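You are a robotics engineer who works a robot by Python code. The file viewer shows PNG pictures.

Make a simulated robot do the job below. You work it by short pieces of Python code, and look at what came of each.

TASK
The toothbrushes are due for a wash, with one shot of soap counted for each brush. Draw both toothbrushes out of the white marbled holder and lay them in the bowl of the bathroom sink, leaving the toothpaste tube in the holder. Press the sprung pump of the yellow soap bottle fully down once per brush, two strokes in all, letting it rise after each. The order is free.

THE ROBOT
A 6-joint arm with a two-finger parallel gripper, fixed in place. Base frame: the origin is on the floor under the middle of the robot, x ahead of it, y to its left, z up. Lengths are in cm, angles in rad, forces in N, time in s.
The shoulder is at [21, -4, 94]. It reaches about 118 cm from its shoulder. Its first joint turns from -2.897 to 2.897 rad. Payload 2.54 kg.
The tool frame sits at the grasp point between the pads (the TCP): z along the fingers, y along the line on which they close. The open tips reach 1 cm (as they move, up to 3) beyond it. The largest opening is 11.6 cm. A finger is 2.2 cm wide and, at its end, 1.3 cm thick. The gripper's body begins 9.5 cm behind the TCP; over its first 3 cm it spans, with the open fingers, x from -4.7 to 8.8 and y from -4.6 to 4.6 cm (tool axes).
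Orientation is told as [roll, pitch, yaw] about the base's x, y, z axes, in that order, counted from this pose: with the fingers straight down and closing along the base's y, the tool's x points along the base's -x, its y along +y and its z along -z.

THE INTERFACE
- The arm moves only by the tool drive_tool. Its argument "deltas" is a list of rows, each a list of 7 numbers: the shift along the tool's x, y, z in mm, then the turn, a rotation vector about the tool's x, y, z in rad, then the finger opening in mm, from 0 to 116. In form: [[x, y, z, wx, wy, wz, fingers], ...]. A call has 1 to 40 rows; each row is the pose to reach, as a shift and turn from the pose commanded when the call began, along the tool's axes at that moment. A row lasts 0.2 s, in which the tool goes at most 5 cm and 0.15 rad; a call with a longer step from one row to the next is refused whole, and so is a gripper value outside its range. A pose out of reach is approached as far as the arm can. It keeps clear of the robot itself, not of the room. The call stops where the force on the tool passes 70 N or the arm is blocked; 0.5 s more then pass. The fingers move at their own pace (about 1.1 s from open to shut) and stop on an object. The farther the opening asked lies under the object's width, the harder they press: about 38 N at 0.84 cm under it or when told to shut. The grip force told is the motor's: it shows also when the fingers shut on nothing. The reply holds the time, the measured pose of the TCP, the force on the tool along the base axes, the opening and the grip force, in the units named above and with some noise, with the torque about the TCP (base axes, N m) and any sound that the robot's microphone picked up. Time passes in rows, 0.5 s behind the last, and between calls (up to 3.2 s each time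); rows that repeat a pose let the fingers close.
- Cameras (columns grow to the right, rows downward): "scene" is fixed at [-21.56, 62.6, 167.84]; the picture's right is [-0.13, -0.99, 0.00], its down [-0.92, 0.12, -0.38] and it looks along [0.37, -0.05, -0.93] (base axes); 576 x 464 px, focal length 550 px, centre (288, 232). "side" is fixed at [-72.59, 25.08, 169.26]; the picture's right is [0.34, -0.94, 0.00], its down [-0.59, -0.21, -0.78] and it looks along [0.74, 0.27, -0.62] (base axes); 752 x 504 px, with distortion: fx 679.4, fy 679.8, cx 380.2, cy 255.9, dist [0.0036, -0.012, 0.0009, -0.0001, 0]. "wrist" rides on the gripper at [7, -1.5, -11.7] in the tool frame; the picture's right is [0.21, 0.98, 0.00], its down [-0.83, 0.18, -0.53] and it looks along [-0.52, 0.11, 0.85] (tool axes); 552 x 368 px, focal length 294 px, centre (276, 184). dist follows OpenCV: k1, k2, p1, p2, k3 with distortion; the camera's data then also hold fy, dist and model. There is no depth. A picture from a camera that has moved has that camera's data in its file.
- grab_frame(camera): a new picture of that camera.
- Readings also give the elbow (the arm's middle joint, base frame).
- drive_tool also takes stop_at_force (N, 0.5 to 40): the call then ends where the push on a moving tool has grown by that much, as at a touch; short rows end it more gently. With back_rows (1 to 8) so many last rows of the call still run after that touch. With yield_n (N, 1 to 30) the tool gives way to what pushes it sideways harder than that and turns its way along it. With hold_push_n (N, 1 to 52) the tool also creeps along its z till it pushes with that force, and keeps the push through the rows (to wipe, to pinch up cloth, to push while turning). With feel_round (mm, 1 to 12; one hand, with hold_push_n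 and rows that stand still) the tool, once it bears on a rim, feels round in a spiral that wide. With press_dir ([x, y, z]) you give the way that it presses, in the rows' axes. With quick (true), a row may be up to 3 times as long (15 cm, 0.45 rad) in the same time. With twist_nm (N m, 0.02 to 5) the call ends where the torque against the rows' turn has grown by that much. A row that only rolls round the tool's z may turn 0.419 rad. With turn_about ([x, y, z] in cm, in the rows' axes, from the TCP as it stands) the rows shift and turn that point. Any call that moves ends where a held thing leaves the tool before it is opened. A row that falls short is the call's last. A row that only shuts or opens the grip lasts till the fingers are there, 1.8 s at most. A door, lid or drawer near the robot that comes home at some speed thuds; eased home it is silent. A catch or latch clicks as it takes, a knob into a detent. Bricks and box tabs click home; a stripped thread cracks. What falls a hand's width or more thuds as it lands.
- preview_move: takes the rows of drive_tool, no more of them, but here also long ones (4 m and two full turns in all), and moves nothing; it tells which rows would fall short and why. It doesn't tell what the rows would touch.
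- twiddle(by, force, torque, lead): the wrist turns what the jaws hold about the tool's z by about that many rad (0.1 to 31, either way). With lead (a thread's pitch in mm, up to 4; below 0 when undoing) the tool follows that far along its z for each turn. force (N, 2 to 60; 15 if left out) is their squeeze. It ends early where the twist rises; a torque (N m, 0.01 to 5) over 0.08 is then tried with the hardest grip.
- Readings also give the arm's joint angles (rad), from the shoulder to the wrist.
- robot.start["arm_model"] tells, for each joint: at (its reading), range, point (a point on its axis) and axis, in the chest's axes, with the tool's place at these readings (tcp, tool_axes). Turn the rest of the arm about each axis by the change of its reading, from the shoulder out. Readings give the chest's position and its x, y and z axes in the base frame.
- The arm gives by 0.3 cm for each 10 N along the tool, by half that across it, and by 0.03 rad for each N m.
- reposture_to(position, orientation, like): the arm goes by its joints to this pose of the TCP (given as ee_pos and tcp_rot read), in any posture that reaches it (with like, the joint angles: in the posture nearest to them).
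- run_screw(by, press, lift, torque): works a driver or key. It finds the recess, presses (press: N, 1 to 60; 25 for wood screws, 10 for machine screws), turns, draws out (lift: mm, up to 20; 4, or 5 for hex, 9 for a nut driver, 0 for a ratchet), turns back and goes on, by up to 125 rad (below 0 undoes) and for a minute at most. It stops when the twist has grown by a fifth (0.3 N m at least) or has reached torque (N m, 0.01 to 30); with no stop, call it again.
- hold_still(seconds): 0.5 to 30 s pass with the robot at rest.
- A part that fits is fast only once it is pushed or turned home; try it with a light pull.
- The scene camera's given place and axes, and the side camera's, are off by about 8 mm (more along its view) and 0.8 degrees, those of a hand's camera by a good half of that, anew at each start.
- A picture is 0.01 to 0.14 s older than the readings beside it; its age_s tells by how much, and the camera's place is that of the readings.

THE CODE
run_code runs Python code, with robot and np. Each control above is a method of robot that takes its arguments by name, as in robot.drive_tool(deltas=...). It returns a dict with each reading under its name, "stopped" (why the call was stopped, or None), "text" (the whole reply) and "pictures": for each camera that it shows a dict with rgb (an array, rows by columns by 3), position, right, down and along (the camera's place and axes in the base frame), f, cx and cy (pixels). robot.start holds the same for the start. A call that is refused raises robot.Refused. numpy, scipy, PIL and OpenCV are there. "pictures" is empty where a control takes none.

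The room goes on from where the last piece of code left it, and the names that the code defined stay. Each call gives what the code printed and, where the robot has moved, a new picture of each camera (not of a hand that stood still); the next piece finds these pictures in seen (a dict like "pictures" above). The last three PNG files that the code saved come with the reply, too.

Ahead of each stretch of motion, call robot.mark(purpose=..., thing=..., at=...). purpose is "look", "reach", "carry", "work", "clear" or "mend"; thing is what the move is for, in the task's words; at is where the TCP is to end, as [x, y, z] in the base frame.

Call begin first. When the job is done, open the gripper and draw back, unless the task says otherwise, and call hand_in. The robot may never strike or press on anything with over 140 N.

Request:
begin()

```text
The code runs in /workdir/runs/start0.
time: 0.0
ee_pos: [23.02, 38.48, 113.44]
tcp_rot: [0.001, 0.002, 0.001]
contact_force: [-0.4, 0.2, -1.1]
torque: [0.03, 0.0, 0.03]
opening: 11.6
grip_force: 0.2
joint angles: [-1.525, -0.162, 0.0, 1.581, 0.0, 1.571, 1.525]
elbow: [20.55, -11.01, 137.94]
chest position: [21.11, 0.05, 94.49]
chest axes: [[1.0, -0.0002, -0.0009], [0.0002, 1.0, -0.0008], [0.0009, 0.0008, 1.0]]
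at 0 s; pictures: scene, wrist, side
```

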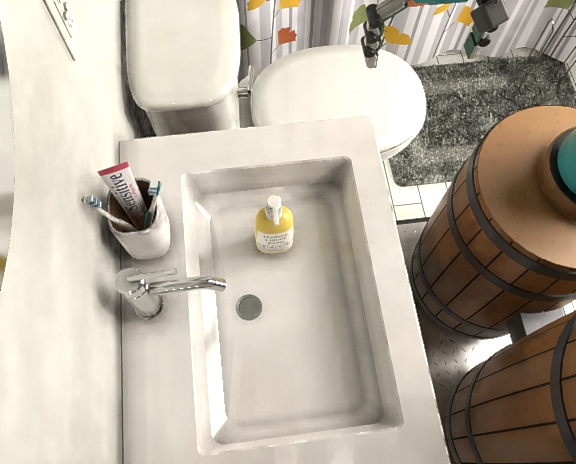

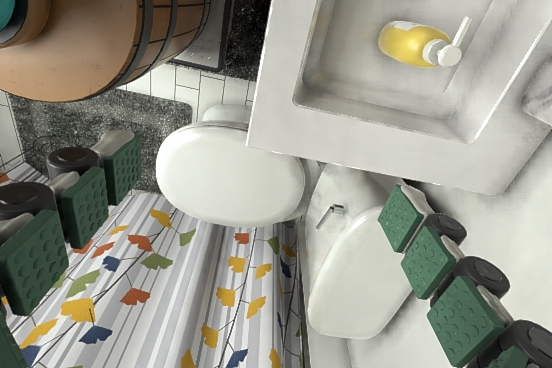

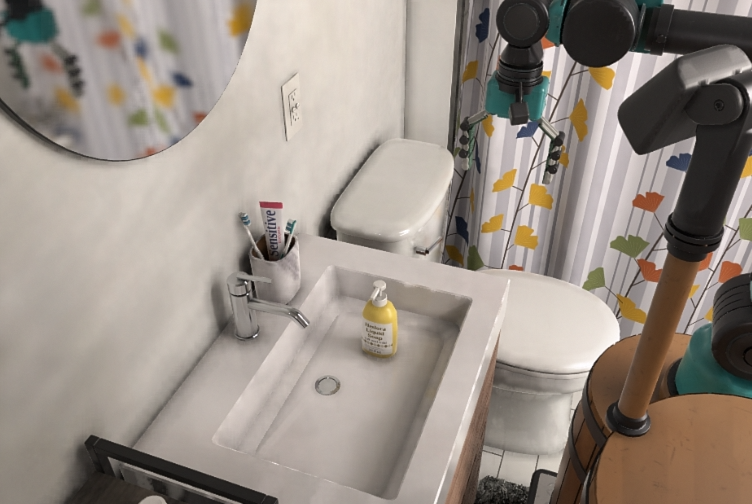

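```python
from PIL import Image
import cv2, json
S=robot.start
print(S.keys())
for k,p in S['pictures'].items():
    print(k,{a:(b if a!='rgb' else b.shape) for a,b in p.items()})
print(S['arm_model'])
def crop(p,box,s,name):
    im=Image.fromarray(p['rgb']).crop(box)
    im=im.resize((im.width*s,im.height*s),Image.BICUBIC); im.save(name)
P=S['pictures']
crop(P['scene'],(70,140,200,280),7,'a.png')
crop(P['side'],(220,185,330,320),7,'b.png')
crop(P['wrist'],(340,0,552,140),5,'c.png')
```

```text
dict_keys(['stopped', 'text', 'time', 'ee_pos', 'tcp_rot', 'contact_force', 'torque', 'opening', 'grip_force', 'joint angles', 'elbow', 'chest position', 'chest axes', 'pictures', 'arm_model'])
scene {'position': array([-21.56,  62.6 , 167.84]), 'right': array([-0.1308, -0.9914,  0.    ]), 'down': array([-0.9181,  0.1212, -0.3774]), 'along': array([ 0.3741, -0.0494, -0.9261]), 'f': 549.6, 'cx': 288.0, 'cy': 232.0, 'age_s': 0.031, 'rgb': (464, 576, 3)}
wrist {'position': array([ 16.06,  36.76, 125.2 ]), 'right': array([-2.147e-01,  9.767e-01,  9.000e-04]), 'down': array([0.8264, 0.1812, 0.5331]), 'along': array([ 0.5205,  0.1152, -0.846 ]), 'f': 293.6, 'cx': 276.0, 'cy': 184.0, 'age_s': 0.029, 'rgb': (368, 552, 3)}
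side {'position': array([-72.59,  25.08, 169.26]), 'right': array([ 0.3389, -0.9408,  0.    ]), 'down': array([-0.5863, -0.2112, -0.7821]), 'along': array([ 0.7358,  0.2651, -0.6232]), 'f': 679.4, 'cx': 380.2, 'cy': 255.9, 'fy': 679.8, 'dist': array([ 0.0036, -0.012 ,  0.0009, -0.0001,  0.    ]), 'model': 'radial', 'age_s': 0.035, 'rgb': (504, 752, 3)}
{'at': [-1.52489, -0.16197, 0.0, 1.58197, 0.00035, 1.5701, 1.52472], 'range': [[-2.86234, 2.86234], [-0.90757, 1.46608], [0.0, 0.0], [0.48869, 2.9147], [-2.86234, 2.86234], [-2.00713, 2.00713], [-3.00197, 3.00197]], 'point': [[-0.07, -4.06, -16.48], [-0.09, -4.08, -0.48], [-0.2, -6.24, 12.7], [-0.45, -11.28, 43.45], [1.36, 28.16, 43.04], [1.82, 38.14, 43.05], [1.82, 38.15, 36.55]], 'axis': [[0.0009, 0.0008, -1.0], [0.0, 0.0, 0.0], [0.0, 0.0, 0.0], [0.0, 0.0, 0.0], [0.0459, 0.999, 0.0008], [-0.9989, 0.0459, -0.0005], [0.0005, 0.0015, -1.0]], 'slides': [False, False, False, False, False, False, False], 'tcp': [1.83, 38.18, 18.55], 'tool_axes': [[-1.0, -0.0002, -0.0005], [-0.0002, 1.0, 0.0015], [0.0005, 0.0015, -1.0]]}
at 0 s; pictures: a.png, b.png, c.png
```

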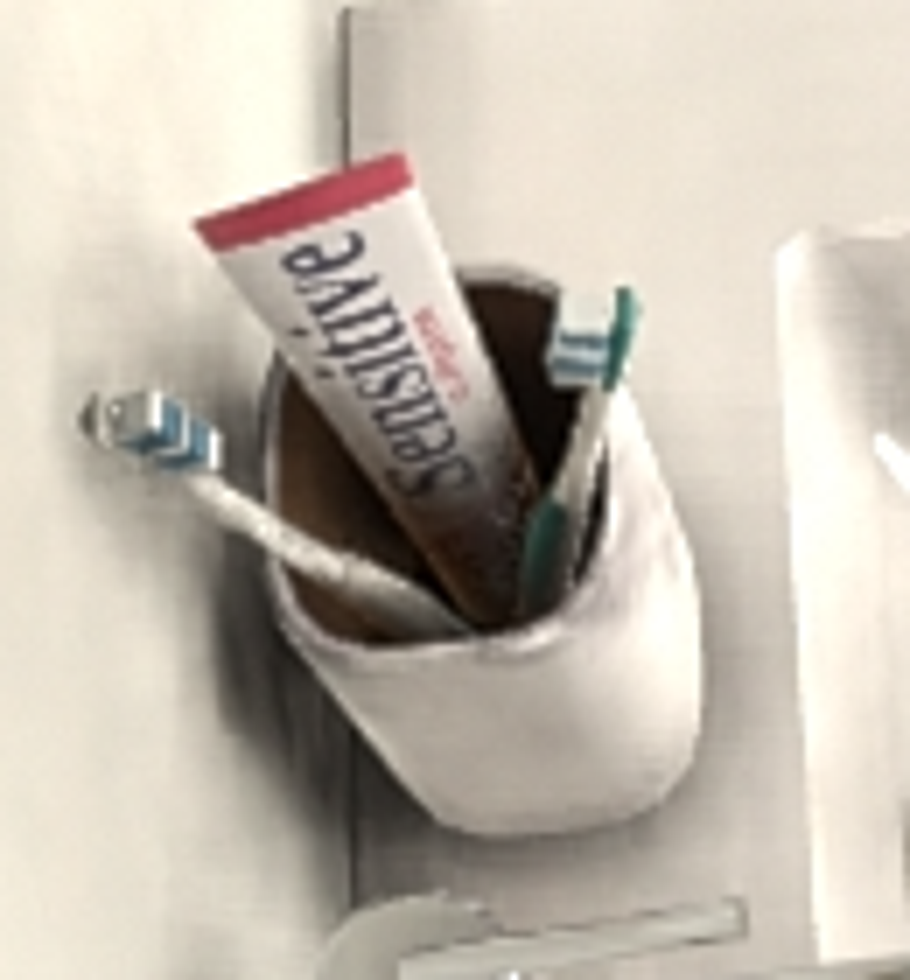

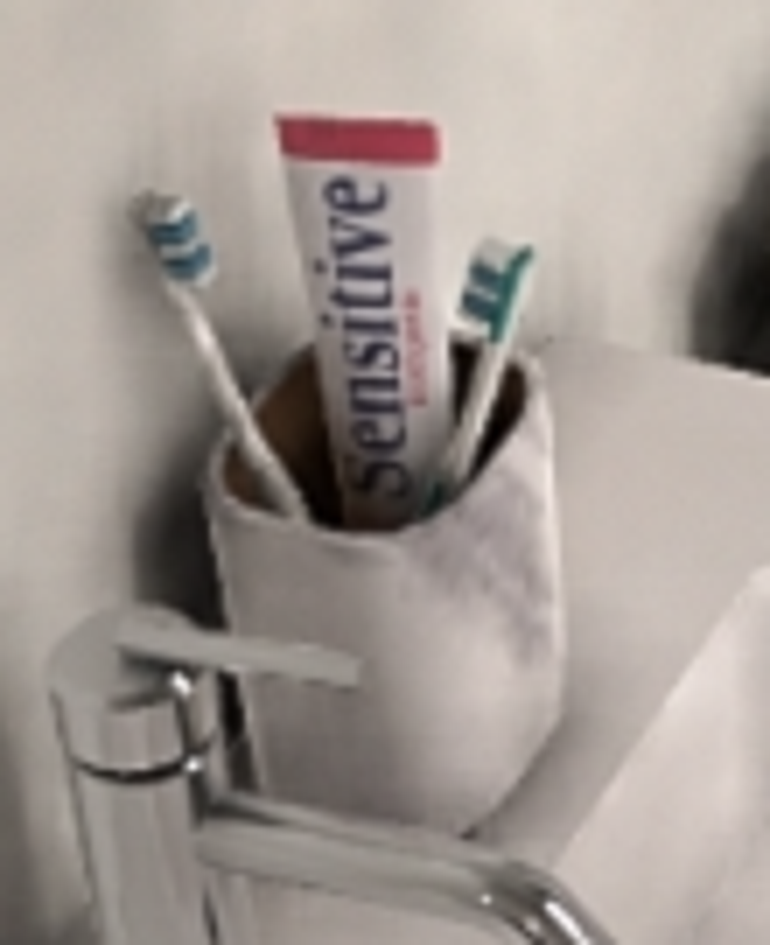

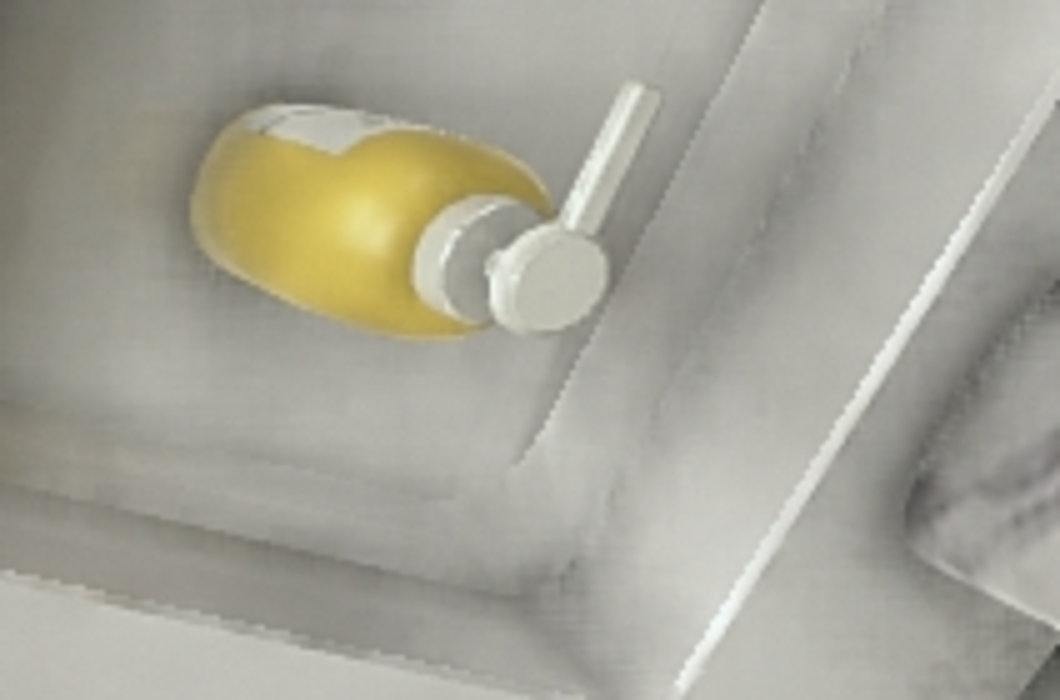

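```python
def avg(cam,n=6):
    fs=[robot.grab_frame(camera=cam)['pictures'][cam] for i in range(n)]
    p=dict(fs[0]); p['rgb']=np.mean([f['rgb'].astype(float) for f in fs],0).round().astype(np.uint8)
    return p
crop(P['scene'],(225,180,315,330),7,'a.png')
crop(P['side'],(305,270,415,405),7,'b.png')
crop(P['wrist'],(230,0,552,210),4,'c.png')
```

```text
at 0 s; pictures: a.png, b.png, c.png
```

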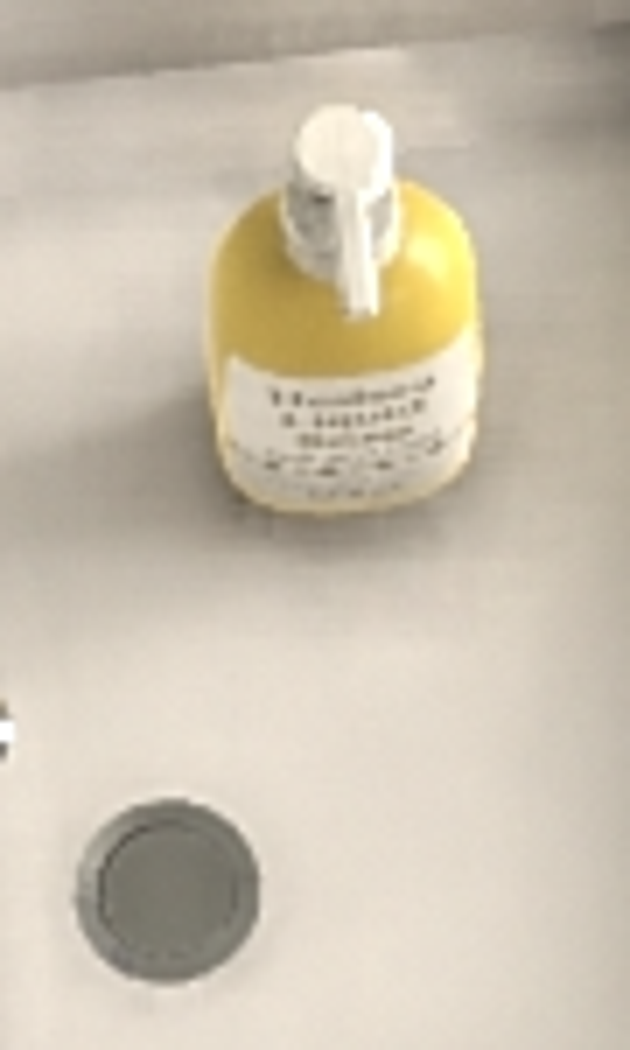

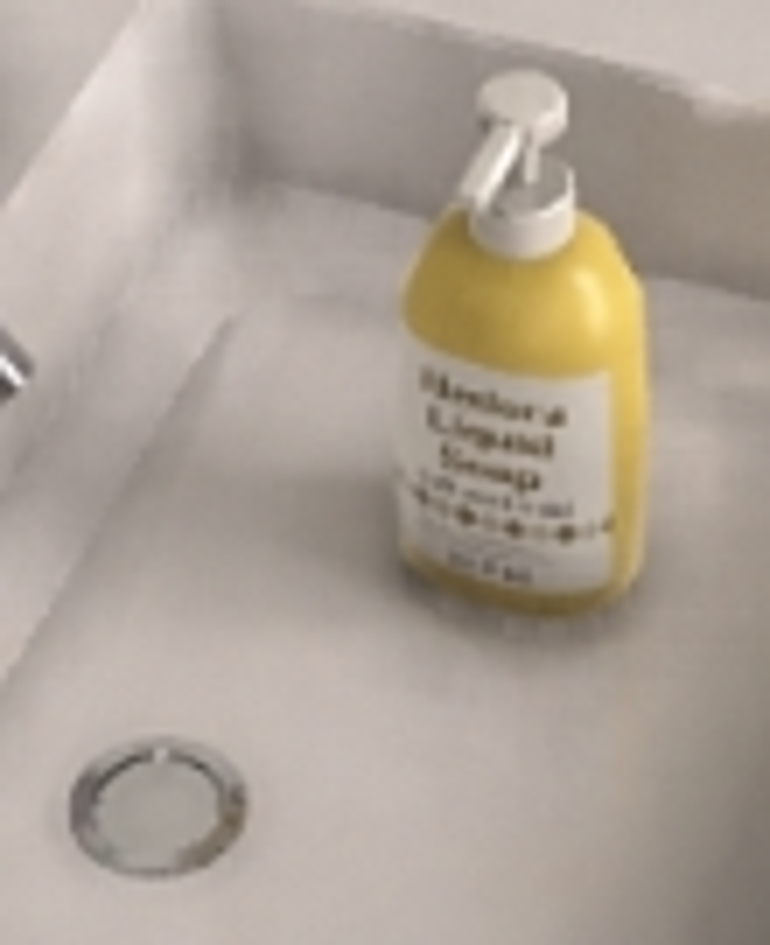

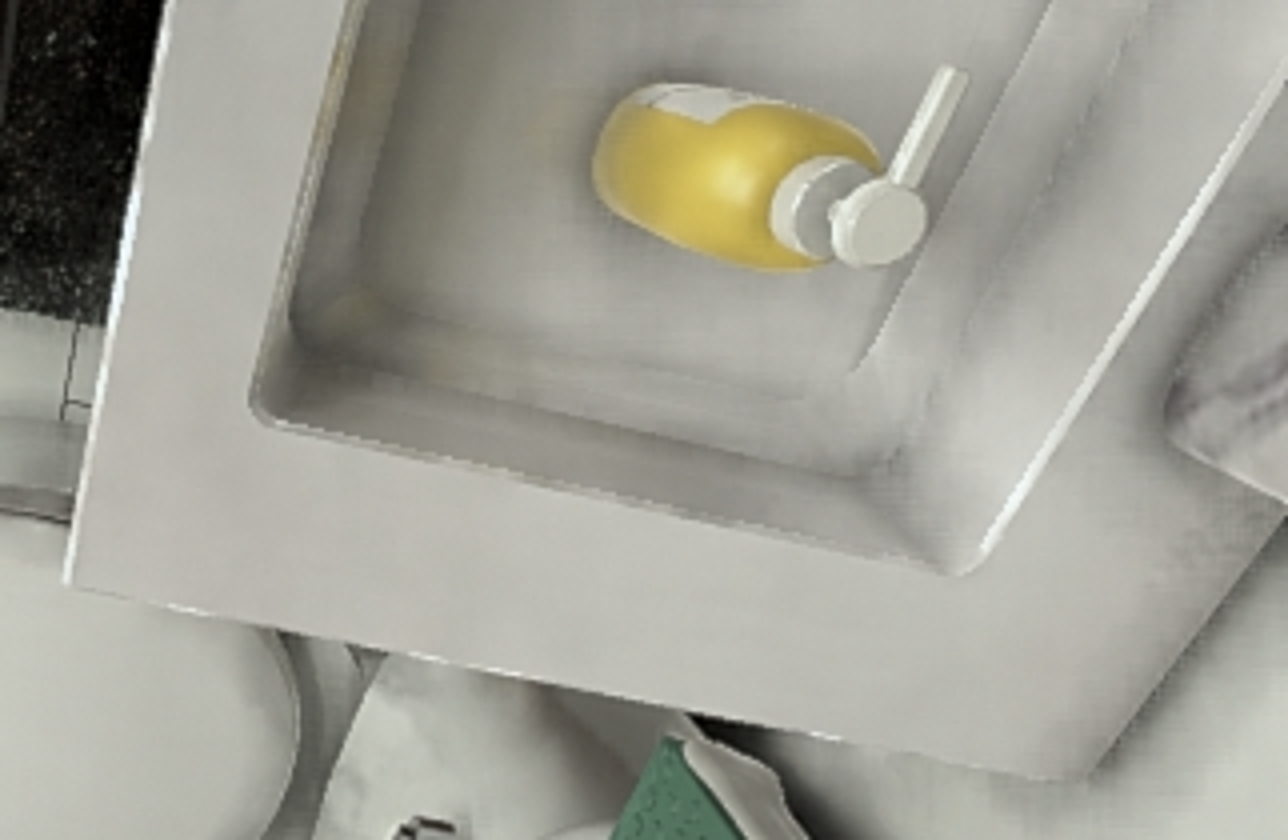

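```python
from scipy.spatial.transform import Rotation as Rot
from scipy.optimize import least_squares
np.set_printoptions(precision=2,suppress=True,linewidth=150)
def ray(p,uv):
    x=(uv[0]-p['cx'])/p['f']; y=(uv[1]-p['cy'])/p.get('fy',p['f'])
    if 'dist' in p:
        K=np.array([[p['f'],0,p['cx']],[0,p['fy'],p['cy']],[0,0,1]])
        x,y=cv2.undistortPoints(np.array([[uv]],float),K,np.array(p['dist']))[0,0]
    d=x*np.array(p['right'])+y*np.array(p['down'])+np.array(p['along'])
    return np.array(p['position'],float),d/np.linalg.norm(d)
def proj(p,X):
    v=np.array(X,float)-p['position']; z=v@p['along']; x=v@p['right']/z; y=v@p['down']/z
    if 'dist' in p:
        k1,k2,p1,p2,k3=p['dist']; r2=x*x+y*y; c=1+k1*r2+k2*r2*r2
        x,y=x*c+2*p1*x*y+p2*(r2+2*x*x), y*c+p1*(r2+2*y*y)+2*p2*x*y
    return np.array([p['cx']+p['f']*x,p['cy']+p.get('fy',p['f'])*y])
def tri(obs):
    A=np.zeros((3,3));b=np.zeros(3)
    for p,uv in obs:
        o,d=ray(p,uv); M=np.eye(3)-np.outer(d,d); A+=M; b+=M@o
    X=np.linalg.solve(A,b)
    return X,[np.round(proj(p,X)-uv,1) for p,uv in obs]
def onz(p,uv,z):
    o,d=ray(p,uv); return o+d*(z-o[2])/d[2]
def c(o,s,u,v): return (o[0]+u/s,o[1]+v/s)
sa=lambda u,v:c((70,140),7,u,v); sb=lambda u,v:c((220,185),7,u,v)
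sa2=lambda u,v:c((225,180),7,u,v); sb2=lambda u,v:c((305,270),7,u,v)
w1=lambda u,v:c((340,0),5,u,v); w2=lambda u,v:c((230,0),4,u,v)
pts={
'pump':dict(scene=sa2(338,143),side=sb2(522,92),wrist=w1(561,281)),
'nozzle':dict(scene=sa2(361,312),side=sb2(470,200),wrist=w1(643,88)),
'drain':dict(scene=sa2(167,890),side=sb2(158,805)),
'tubeL':dict(scene=sa(193,222),side=sb(276,117)),
'tubeR':dict(scene=sa(403,152),side=sb(438,123)),
'b1tip':dict(scene=sa(85,412),side=sb(140,200)),
'b1neck':dict(scene=sa(195,482),side=sb(180,292)),
'b2tip':dict(scene=sa(626,288),side=sb(527,247)),
'b2neck':dict(scene=sa(606,390),side=sb(500,343)),
'counterFR':dict(scene=(371,116),side=(510,279),wrist=w2(66,584)),
'counterBR':dict(scene=sa(347,10),wrist=w2(1088,778)),
'bowlFR':dict(scene=(351,156.5),side=(472,298),wrist=w2(255,415)),
'bowlBR':dict(scene=(182,174),side=(328,265),wrist=w2(972,574)),
'bowlFL':dict(scene=(403,427),side=(395,501)),
'bowlBL':dict(scene=(198,455),side=(212,441)),
'lever':dict(scene=sa(745,918),side=sb(360,672)),
'spout':dict(scene=(226,286),side=(307,324)),
}
for k,o in pts.items():
    print(k,*tri([(P[cn],uv) for cn,uv in o.items()]))
crop(P['scene'],(340,0,540,90),6,'a.png')
crop(P['side'],(440,0,600,200),5,'b.png')
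```

```text
pump [17.47 58.97 86.16] [array([ 5.5, -1.5]), array([-6.7, -0.3]), array([-3.5,  1.5])]
nozzle [13.29 58.91 85.83] [array([ 5.9, -1.8]), array([-6.8, -0.2]), array([-3.3,  2. ])]
drain [ 5.73 65.46 67.2 ] [array([ 5.1, -4.5]), array([-6.3,  1.7])]
tubeL [21.41 84.69 95.77] [array([ 5.4, -4.1]), array([-5.1,  1.1])]
tubeR [22.52 80.26 95.83] [array([ 5. , -4.2]), array([-4.9,  1.3])]
b1tip [17.69 87.11 94.91] [array([ 6.2, -4.4]), array([-5.8,  0.9])]
b1neck [16.76 85.56 92.84] [array([ 5.5, -4.1]), array([-5.3,  0.9])]
b2tip [19.01 75.89 95.07] [array([ 4.6, -4. ]), array([-4.7,  1.3])]
b2neck [18.29 76.83 92.1 ] [array([ 5.5, -4.6]), array([-5.7,  1.5])]
counterFR [39.96 36.83 74.55] [array([ 3.9, -5.1]), array([-2.8,  3.2]), array([ 2.4, -0.4])]
counterBR [38.12 87.3  77.17] [array([-0.5, -1.4]), array([-0. , -1.4])]
bowlFR [30.07 42.99 75.97] [array([ 3.2, -3.3]), array([-3.7,  2.1]), array([0.2, 0.2])]
bowlBR [29.68 75.13 76.98] [array([ 3.7, -2.1]), array([-5.6, -1.4]), array([-3.3, -1.6])]
bowlFL [-19.08  43.23  76.91] [array([ 5.5, -5.4]), array([-7.7,  2.6])]
bowlBL [-18.83  75.05  76.84] [array([ 7.6, -6.6]), array([-9.2,  1.2])]
lever [ 6.03 74.78 90.99] [array([ 5. , -4.2]), array([-5.3,  1.2])]
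spout [ 5.34 68.28 83.15] [array([ 5. , -4.4]), array([-5.8,  1.5])]
at 0 s; pictures: a.png, b.png
```

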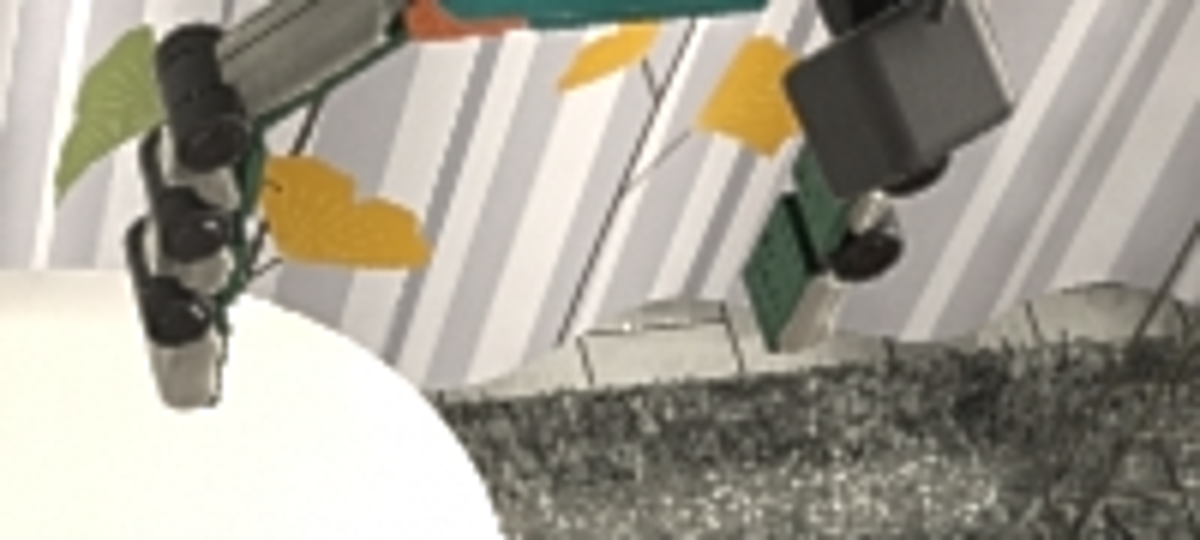

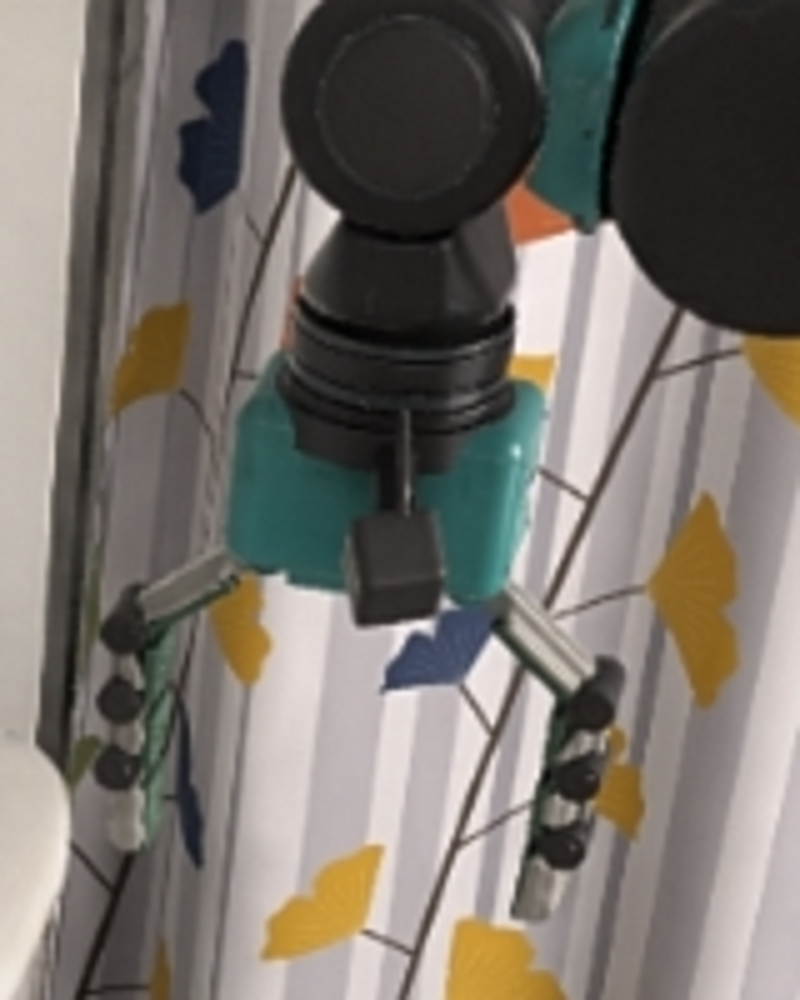

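```python
R0=np.diag([-1.,1,-1])
def toolR(rpy): return Rot.from_euler('xyz',rpy).as_matrix()@R0
T0=(np.array(S['ee_pos']),toolR(S['tcp_rot']))
for sy in (1,-1):
  for sx in (1,-1):
    X=T0[0]+T0[1]@np.array([1.1*sx,5.8*sy,1.0])
    print(sx,sy,X,[proj(P[k],X) for k in ('scene','side','wrist')])
print(c((340,0),6,217,405),c((340,0),6,775,351),c((440,0),5,146,851),c((440,0),5,514,915))
crop(P['wrist'],(0,110,170,330),5,'a.png')
crop(P['wrist'],(360,165,552,368),5,'b.png')
```

```text
1 1 [ 21.91  44.28 112.45] [array([388.15,  61.6 ]), array([466.4 , 163.08]), array([397.36, 172.03])]
-1 1 [ 24.11  44.28 112.44] [array([384.66,  47.63]), array([469.67, 156.6 ]), array([379.86, 206.54])]
1 -1 [ 21.92  32.68 112.44] [array([478.82,  51.81]), array([538.21, 176.02]), array([160.68, 124.8 ])]
-1 -1 [ 24.12  32.68 112.43] [array([474.28,  38.08]), array([540.5 , 169.16]), array([160.3 , 166.18])]
(376.1666666666667, 67.5) (469.16666666666663, 58.5) (469.2, 170.2) (542.8, 183.0)
at 0 s; pictures: a.png, b.png
```

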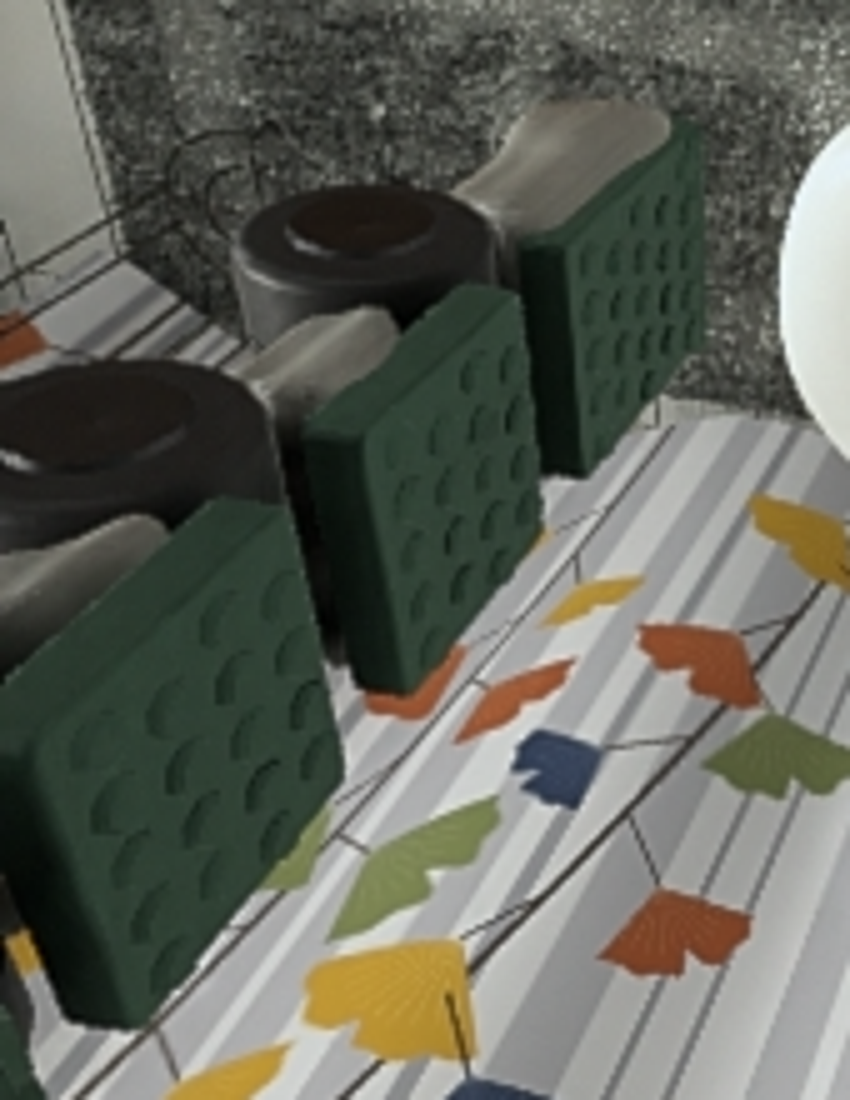

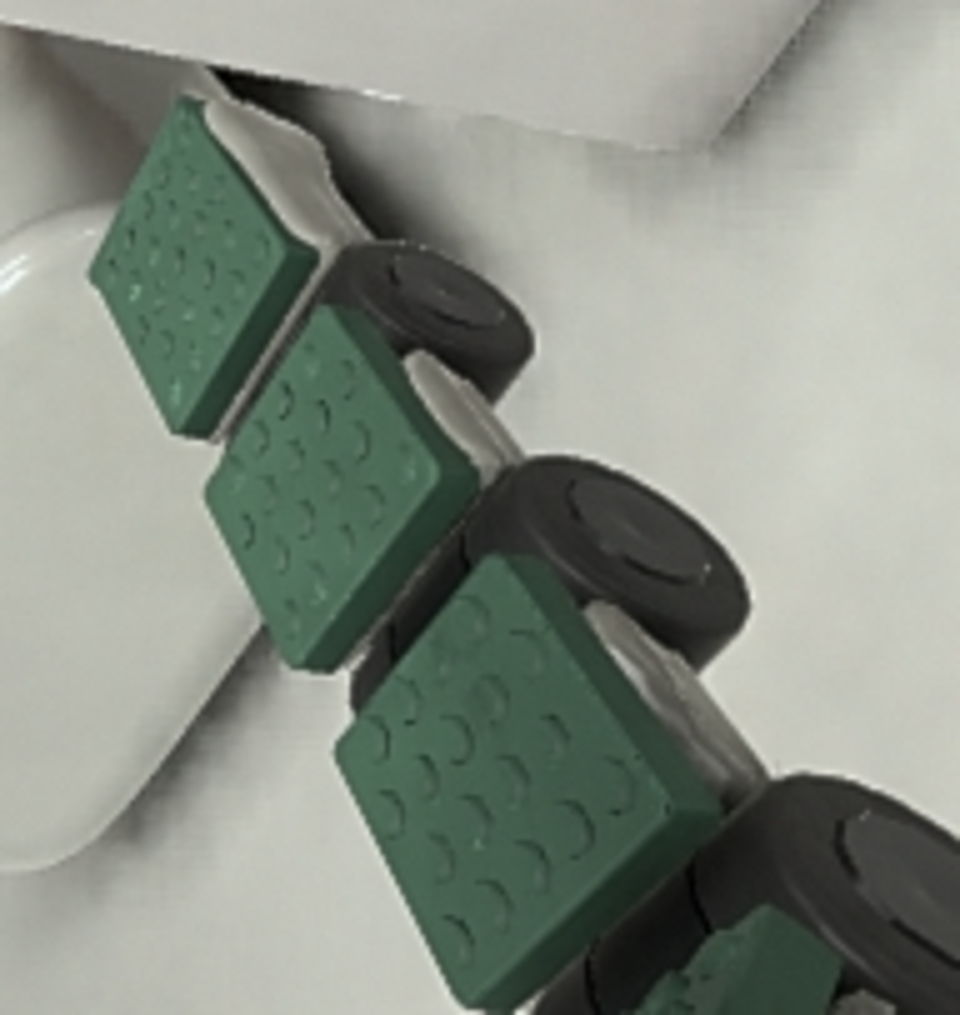

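```python
def corr(p,d,Rt=None):
    q=dict(p); t=d[:3]; w=d[3:]
    if Rt is not None: t=Rt@t; w=Rt@w
    R=Rot.from_rotvec(w).as_matrix()
    q['position']=np.array(p['position'])+t
    for k in('right','down','along'): q[k]=R@np.array(p[k])
    return q
views={'scene':(P['scene'],0,None),'side':(P['side'],1,None),'wrist':(P['wrist'],2,T0[1])}
# known points: (view, uv, tcp, R, local point w/o tip z, which tip param)
known=[('scene',(376.2,67.5),T0,(1.1,5.8),0),('scene',(469.2,58.5),T0,(1.1,-5.8),0),('side',(469.2,170.2),T0,(1.1,5.8),0),('side',(542.8,183),T0,(1.1,-5.8),0),
('wrist',(396,184.6),T0,(1.1,5.8),0),('wrist',(377.6,220),T0,(-1.1,5.8),0),('wrist',(140,134.6),T0,(1.1,-5.8),0),('wrist',(141,179.6),T0,(-1.1,-5.8),0)]
sig={k:0.5 for k in pts}
for k in ('counterFR','counterBR','bowlFR','bowlBR','bowlFL','bowlBL','spout'): sig[k]=1.5
def BA(verbose=True):
    names=list(pts)
    X0=np.concatenate([tri([(views[v][0],uv) for v,uv in pts[k].items()])[0] for k in names])
    def cams(x): return {v:corr(p,x[6*i:6*i+6],Rt) for v,(p,i,Rt) in views.items()}
    def res(x):
        C=cams(x); r=[]
        for i,(st,sr) in enumerate([(0.7,0.012),(0.7,0.012),(0.35,0.007)]):
            r+=list(x[6*i:6*i+3]/st)+list(x[6*i+3:6*i+6]/sr)
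        tp=x[18:26].reshape(4,2)
        r+=list((tp[:,0]-[0.8,2.5,2.5,2.5])/0.6)+list(tp[:,1]/0.15)
        X=dict(zip(names,x[26:].reshape(-1,3)))
        for k in names:
            for v,uv in pts[k].items(): r+=list((proj(C[v],X[k])-uv)/sig.get(k,0.7))
        for v,uv,T,l,j in known:
            W=T[0]+T[1]@np.array([l[0],l[1]+np.sign(l[1])*tp[j,1],tp[j,0]])
            r+=list((proj(C[v],W)-uv)/1.0)
        zs=np.array([X[k][2] for k in ('counterFR','counterBR','bowlFR','bowlBR','bowlFL','bowlBL')])
        r+=list((zs-zs.mean())/0.2)
        return np.array(r)
    x0=np.concatenate([np.zeros(18),[0.8,0,2.5,0,2.5,0,2.5,0],X0])
    s=least_squares(res,x0,loss='soft_l1',x_scale='jac')
    x=s.x; C=cams(x); X=dict(zip(names,x[26:].reshape(-1,3)))
    cov=np.linalg.inv(s.jac.T@s.jac); sd=np.sqrt(np.diag(cov))[26:].reshape(-1,3)
    if verbose:
        print('cost',s.cost); 
        for i in range(3): print(x[6*i:6*i+3],np.degrees(x[6*i+3:6*i+6]))
        print(x[18:26])
        for k,d in zip(names,sd): print(k,X[k],'sd',d,[tuple(np.round(proj(C[v],X[k])-uv,1).tolist()) for v,uv in pts[k].items()])
    return x,C,X
xba,C,X=BA()
# holder rim points, tap
for n,a,b in [('rimNearL',sa(283,615),sb(212,497)),('rimNearR',sa(520,640),sb(400,537)),('rimFarR',sa(550,285),sb(535,365)),('taptop',(130,281),sb(128,655))]:
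    print(n,*tri([(C['scene'],a),(C['side'],b)]))
zc=X['counterBR'][2]
print('wall',onz(C['scene'],(122,460),zc),onz(C['scene'],(120,250),zc))
print('holder base',onz(C['scene'],sa(450,830),zc),onz(C['scene'],sa(690,770),zc))
```

```text
cost 11.533857586955227
[ 0.02 -0.63 -0.02] [-1.05 -0.58  0.19]
[0.32 0.24 0.48] [ 0.25 -0.48  0.2 ]
[0.18 0.39 0.29] [-0.26  0.2   0.04]
[ 0.32  0.11  2.5   0.    2.5  -0.    2.5   0.  ]
pump [16.85 58.02 89.19] sd [0.22 0.19 0.58] [(0.3, 0.2), (-0.1, 0.0), (0.1, 0.2)]
nozzle [12.95 58.01 88.65] sd [0.22 0.19 0.57] [(-0.0, -0.3), (-0.0, 0.2), (0.0, -0.1)]
drain [ 4.74 64.02 72.1 ] sd [0.35 0.29 0.78] [(0.0, -0.0), (-0.0, 0.0)]
tubeL [ 18.75  82.3  100.36] sd [0.36 0.37 0.64] [(-0.0, 0.0), (0.0, -0.0)]
tubeR [ 19.85  78.14 100.42] sd [0.34 0.33 0.62] [(0.1, -0.1), (-0.2, 0.1)]
b1tip [15.34 84.66 99.35] sd [0.35 0.39 0.64] [(0.2, -0.1), (-0.3, 0.1)]
b1neck [14.54 83.17 97.33] sd [0.34 0.38 0.65] [(-0.2, 0.2), (0.4, -0.1)]
b2tip [16.72 74.04 99.51] sd [0.3  0.29 0.6 ] [(-0.1, 0.1), (0.3, -0.1)]
b2neck [16.07 74.98 96.62] sd [0.33 0.31 0.63] [(0.3, -0.3), (-0.9, 0.1)]
counterFR [36.74 37.03 80.54] sd [0.47 0.24 0.71] [(0.4, -0.6), (-0.5, -0.1), (0.1, -0.3)]
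counterBR [36.48 84.33 80.57] sd [0.49 0.52 0.71] [(-0.1, 0.1), (-0.2, -0.0)]
bowlFR [28.31 42.77 80.6 ] sd [0.38 0.25 0.71] [(-1.8, 0.1), (0.1, 0.1), (-0.9, -0.2)]
bowlBR [28.38 73.43 80.54] sd [0.4  0.41 0.71] [(-0.8, -0.1), (1.4, -0.1), (0.2, -0.4)]
bowlFL [-18.84  42.65  80.55] sd [0.38 0.28 0.69] [(0.3, -0.1), (-0.3, -0.1)]
bowlBL [-18.8   73.37  80.55] sd [0.39 0.41 0.7 ] [(0.7, -0.4), (-1.0, -0.1)]
lever [ 4.77 73.05 95.  ] sd [0.28 0.3  0.59] [(-0.3, 0.3), (1.0, -0.1)]
spout [ 4.23 66.84 87.41] sd [0.43 0.33 0.83] [(-0.1, 0.1), (0.2, -0.1)]
rimNearL [14.66 83.32 90.38] [array([0., 0.]), array([-0.,  0.])]
rimNearR [13.37 77.55 91.34] [array([ 3.2, -2.5]), array([-3.2,  0.7])]
rimFarR [21.53 76.98 91.6 ] [array([ 0.7, -0.5]), array([-0.7,  0.2])]
taptop [ 4.57 79.71 93.77] [array([-0. ,  0.1]), array([0., 0.])]
wall [-18.11  84.49  80.57] [14.94 84.44 80.57]
holder base [13.1  82.08 80.57] [13.95 76.32 80.57]
at 0 s; pictures: none, as the robot has not moved
```

```python
def plane(p,a,b):
    o,d1=ray(p,a);_,d2=ray(p,b);n=np.cross(d1,d2);n/=np.linalg.norm(n);return n,n@o
def line_at(pls,z):
    A=np.array([n[:2] for n,d in pls]);b=np.array([d-n[2]*z for n,d in pls])
    return np.append(np.linalg.lstsq(A,b,rcond=None)[0],z)
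L1=[plane(C['scene'],sa(205,490),sa(440,618)),plane(C['side'],sb(186,305),sb(288,505))]
L2=[plane(C['scene'],sa(598,400),sa(545,590)),plane(C['side'],sb(495,350),sb(446,485))]
for z in (97,95,93,91,88,82): print(z,line_at(L1,z),line_at(L2,z))
print('bottle base',tri([(C['scene'],sa2(352,513)),(C['side'],sb2(492,607))]))
print('crease end',tri([(C['wrist'],w2(853,370)),(C['side'],sb2(238,312))]))
for z in (72.5,74):
    print([onz(C['scene'],uv,z) for uv in [(213,210),(228,415),(325,190),(375,415),(250,425),(350,300)]])
print('rim',[onz(C['scene'],sa(*uv),90.7) for uv in [(283,615),(330,660),(450,655),(560,620),(610,540),(615,420),(550,285),(480,270),(280,360),(262,480)]])
AM=S['arm_model']; q0=np.array(AM['at']); pt=np.array(AM['point']); ax=np.array(AM['axis'],float)
ax[1]=ax[3]=ax[5]; rng=np.array(AM['range'])
ch=np.array(S['chest position']); chR=np.array(S['chest axes']).T
def fk(q,full=False):
    R=np.eye(3);t=np.zeros(3);ps=[]
    for i in range(7):
        ps.append(ch+chR@(R@pt[i]+t))
        if i==2: continue
        Ri=Rot.from_rotvec(ax[i]/np.linalg.norm(ax[i])*(q[i]-q0[i])).as_matrix()
        t=R@(pt[i]-Ri@pt[i])+t; R=R@Ri
    p=ch+chR@(R@np.array(AM['tcp'])+t); Rt=chR@R@np.array(AM['tool_axes']).T
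    return (p,Rt,ps) if full else (p,Rt)
def ik(p,R,qi):
    idx=[0,1,3,4,5,6]
    def f(x):
        q=np.zeros(7);q[idx]=x;pp,RR=fk(q)
        return np.concatenate([pp-p,30*Rot.from_matrix(RR@R.T).as_rotvec()])
    s=least_squares(f,np.clip(np.array(qi)[idx],rng[idx,0]+1e-3,rng[idx,1]-1e-3),bounds=(rng[idx,0],rng[idx,1]))
    q=np.zeros(7);q[idx]=s.x;return q,np.linalg.norm(s.fun)
print(fk(np.array(S['joint angles'])))
A={k:avg(k,10) for k in('scene','side')}
crop(A['scene'],(75,155,185,265),9,'a.png')
crop(A['side'],(225,195,315,310),9,'b.png')
crop(A['scene'],(160,130,430,464),3,'c.png')
```

```text
97 [14.84 83.48 97.  ] [16.52 74.86 97.  ]
95 [14.97 82.86 95.  ] [16.34 75.58 95.  ]
93 [15.1  82.24 93.  ] [16.17 76.31 93.  ]
91 [15.23 81.62 91.  ] [16.   77.03 91.  ]
88 [15.42 80.69 88.  ] [15.74 78.12 88.  ]
82 [15.8  78.83 82.  ] [15.22 80.3  82.  ]
bottle base (array([14.3 , 58.07, 72.35]), [array([ 0.3, -0.2]), array([-0.4,  0.1])])
crease end (array([23.04, 69.37, 72.38]), [array([-0.1, -0.1]), array([-0.1, -0.1])])
[array([24.41, 68.89, 72.5 ]), array([-13.12,  69.24,  72.5 ]), array([26.09, 46.96, 72.5 ]), array([-16.18,  45.15,  72.5 ]), array([-15.12,  65.81,  72.5 ]), array([ 3.69, 45.9 , 72.5 ])]
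[array([23.68, 68.78, 74.  ]), array([-13.25,  69.13,  74.  ]), array([25.35, 47.2 , 74.  ]), array([-16.27,  45.42,  74.  ]), array([-15.22,  65.75,  74.  ]), array([ 3.3 , 46.16, 74.  ])]
rim [array([14.51, 83.23, 90.7 ]), array([13.32, 82.23, 90.7 ]), array([13.13, 79.67, 90.7 ]), array([13.67, 77.29, 90.7 ]), array([15.45, 76.15, 90.7 ]), array([18.37, 75.93, 90.7 ]), array([21.94, 77.26, 90.7 ]), array([22.51, 78.81, 90.7 ]), array([20.76, 83.27, 90.7 ]), array([17.82, 83.67, 90.7 ])]
(array([ 22.97,  38.25, 113.06]), array([[-1.,  0., -0.],
       [ 0.,  1.,  0.],
       [ 0.,  0., -1.]]))
at 0 s; pictures: a.png, b.png, c.png
```

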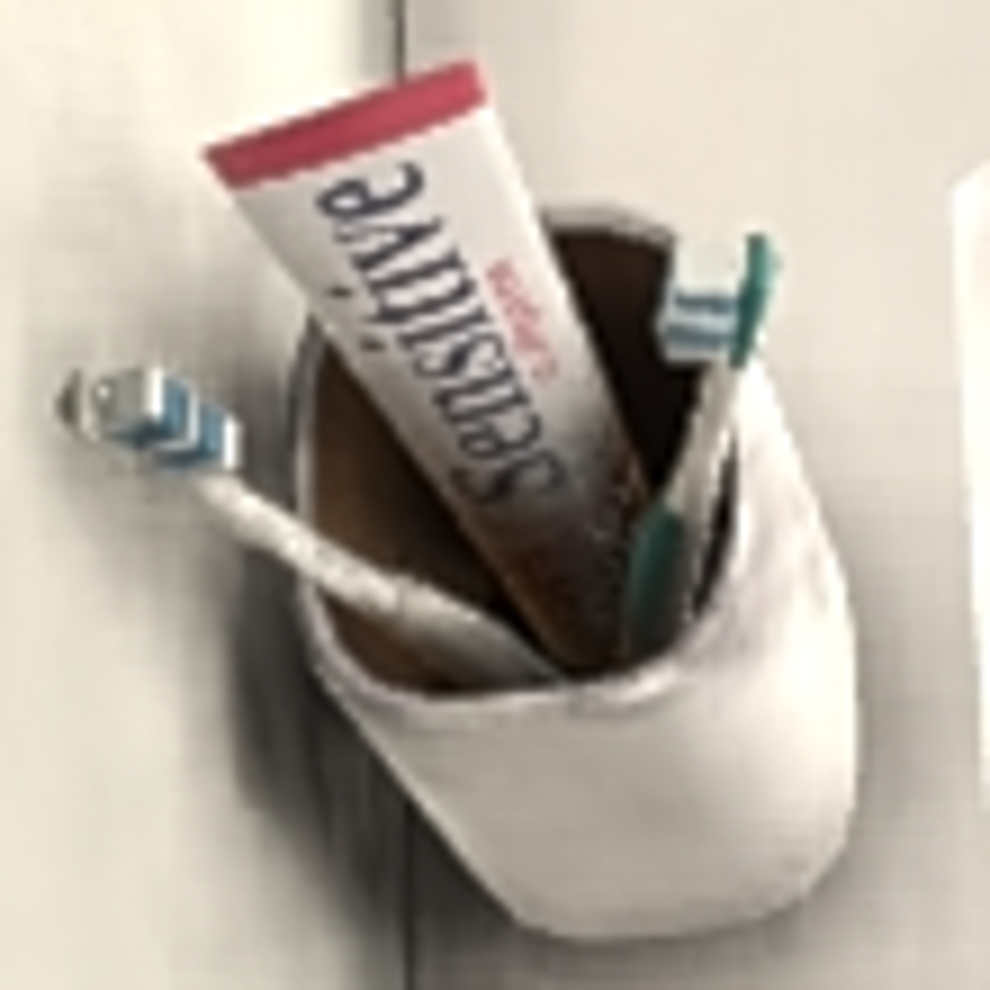

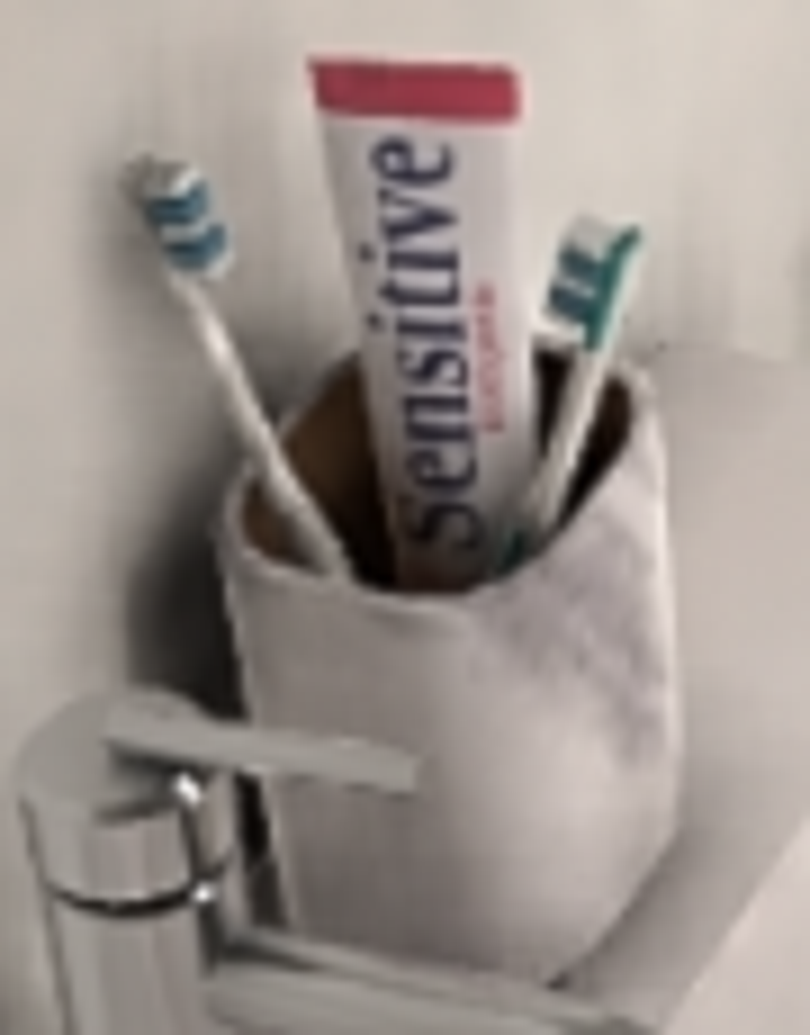

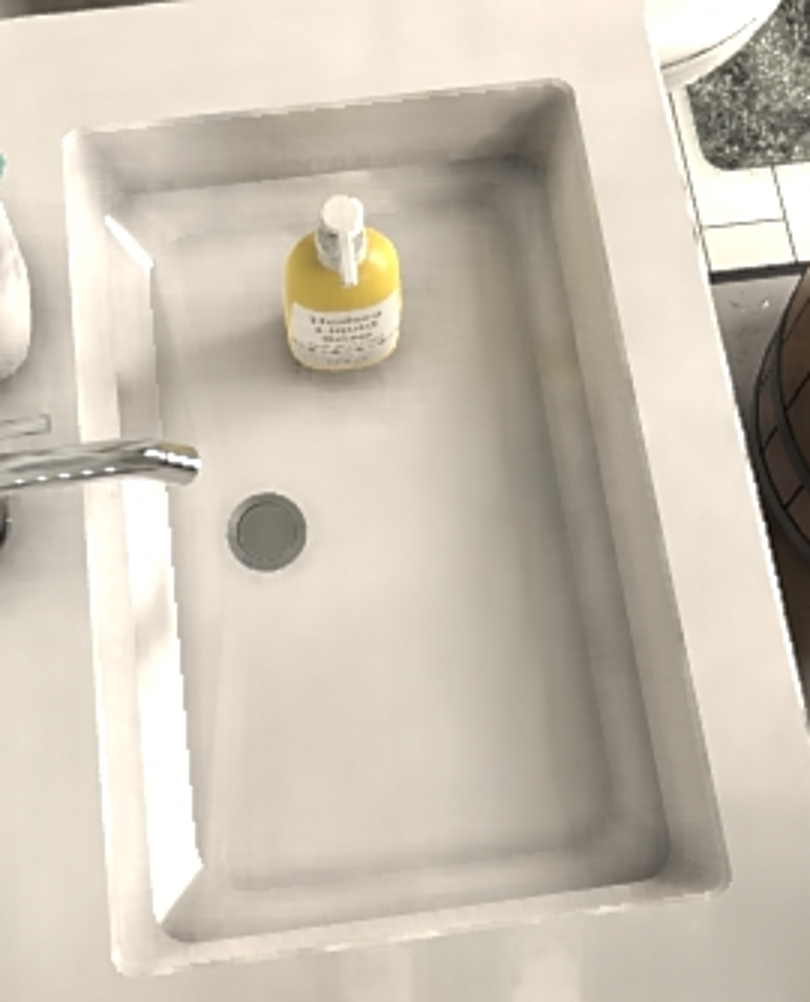

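```python
from scipy.interpolate import PchipInterpolator
from scipy.spatial.transform import Slerp
last=S
def cur(): return np.array(last['ee_pos'],float),toolR(last['tcp_rot'])
def torows(poses,base=None):
    p0,Rb=base if base is not None else cur()
    return [list(map(float,np.concatenate([10*Rb.T@(p-p0),Rot.from_matrix(Rb.T@R).as_rotvec(),[g]]))) for p,R,g in poses]
def path(wps,g0,vmax=4.0,wmax=0.135,blend=1.5,start=None,ramp=2.0):
    """wps: (p,R,g[,v]); corners are rounded, ends eased; gives one pose a row"""
    p0,Rs=start if start is not None else cur()
    Ps=[p0]+[np.array(w[0],float) for w in wps]; RR=[Rs]+[w[1] for w in wps]; G=[g0]+[w[2] for w in wps]
    T=[0]
    for i,w in enumerate(wps):
        v=w[3] if len(w)>3 else vmax
        T.append(T[-1]+max(np.linalg.norm(Ps[i+1]-Ps[i])/v,Rot.from_matrix(RR[i].T@RR[i+1]).magnitude()/wmax,1e-3))
    sl=Slerp(T,Rot.from_matrix(RR)); Ps=np.array(Ps)
    tot=T[-1]+2*blend; n=int(np.ceil(tot)); out=[]
    k=np.linspace(-blend,blend,21); w=np.cos(k/blend*np.pi/2*0.95); w/=w.sum()
    for j in range(1,n+1):
        ts=np.clip(-blend+tot*j/n+k,0,T[-1])
        p=np.array([np.interp(ts,T,Ps[:,a])@w for a in range(3)])
        out.append((p,sl(ts).mean(weights=w).as_matrix(),float(np.clip(np.interp(ts,T,G)@w,0,116))))
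    return out
log=[]
def go(poses,base=None,**kw):
    global last
    last=robot.drive_tool(deltas=torows(poses,base),**kw); log.append(last)
    print(last['text']); return last
Rp=toolR([0,0,np.pi/2])
tgt=np.array([16.85,58.0,95.2])
ps=path([([18.3,54.5,101.5],toolR([0,0,1.3]),0),(tgt,Rp,0,2.5)],116)
for p,R,g in ps: print(p,g)
print(robot.preview_move(deltas=torows(ps))['text'])
robot.mark(purpose='reach',thing='pump of the yellow soap bottle',at=tgt.tolist())
r=go(ps)
```

```text
[ 22.98  38.63 113.33] 114.89567347405539
[ 22.75  39.41 112.75] 109.27542580143225
[ 22.32  40.84 111.68] 98.89938917762221
[ 21.85  42.46 110.47] 87.17919100136724
[ 21.37  44.08 109.27] 75.45321274090901
[ 20.89  45.7  108.06] 63.72723448045078
[ 20.42  47.32 106.85] 52.001256219992534
[ 19.94  48.94 105.65] 40.27527795953429
[ 19.46  50.56 104.44] 28.54929969907605
[ 18.98  52.18 103.23] 16.830689491053572
[ 18.51  53.74 101.92] 6.539340602210494
[ 18.03  55.11 100.24] 1.0362957703286066
[17.55 56.31 98.24] 0.0
[17.13 57.34 96.4 ] 0.0
[16.9  57.89 95.4 ] 0.0
[16.85 58.   95.2 ] 0.0
every row is in reach
time: 4.3
ee_pos: [16.67, 57.75, 94.99]
tcp_rot: [-0.002, 0.004, 1.564]
contact_force: [0.6, -0.4, -0.5]
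torque: [-0.01, -0.01, 0.07]
opening: 0.02
grip_force: 31.4
joint angles: [-1.644, 0.363, 0.0, 2.0, -0.005, 1.573, 0.08]
elbow: [19.93, 11.8, 135.39]
joints allow a turn about the tool's z of: [2.793, -2.967]
chest position: [21.11, 0.19, 94.42]
chest axes: [[1.0, 0.0, -0.0008], [0.0, 1.0, -0.0024], [0.0008, 0.0024, 1.0]]
at 4 s; pictures: scene, wrist, side
```

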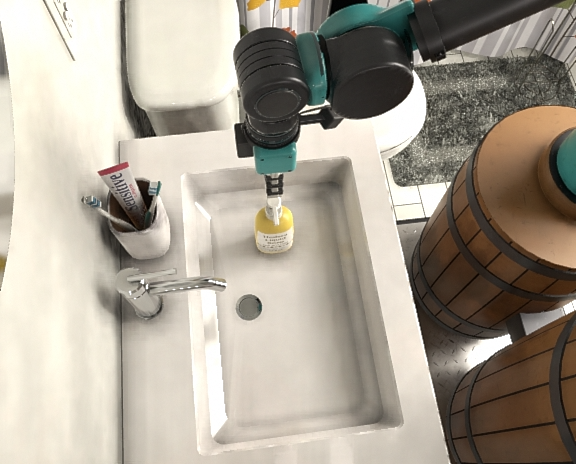

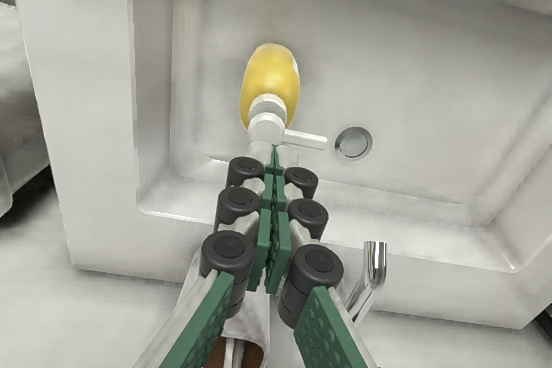

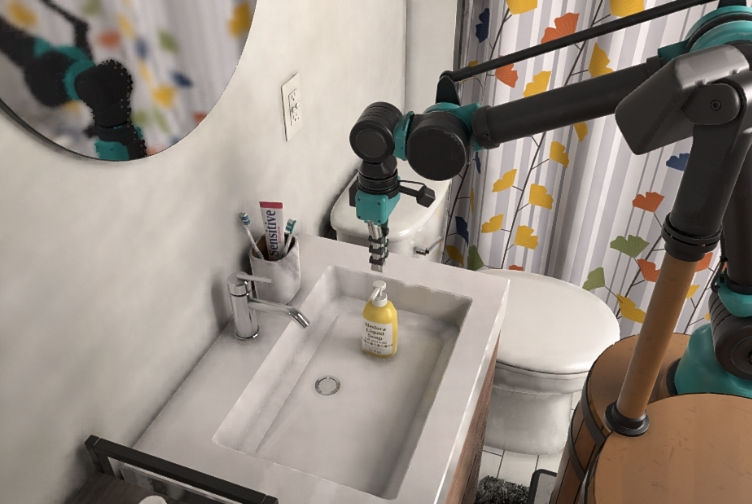

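```python
V1=dict(seen); 
rr=robot.grab_frame(camera='wrist'); print(rr.keys(), rr['text'])
print({a:b for a,b in V1['wrist'].items() if a!='rgb'})
crop(V1['wrist'],(220,80,400,220),6,'a.png')
crop(V1['side'],(345,215,415,325),9,'b.png')
crop(V1['scene'],(240,150,310,240),10,'c.png')
```

```text
dict_keys(['stopped', 'text', 'taken', 'pictures']) taken
{'position': array([ 18.09,  50.63, 106.69]), 'right': array([-0.98, -0.21, -0.  ]), 'down': array([-0.18,  0.83,  0.53]), 'along': array([-0.11,  0.52, -0.85]), 'f': 293.6, 'cx': 276.0, 'cy': 184.0, 'age_s': 0.036}
at 4 s; pictures: a.png, b.png, c.png
```

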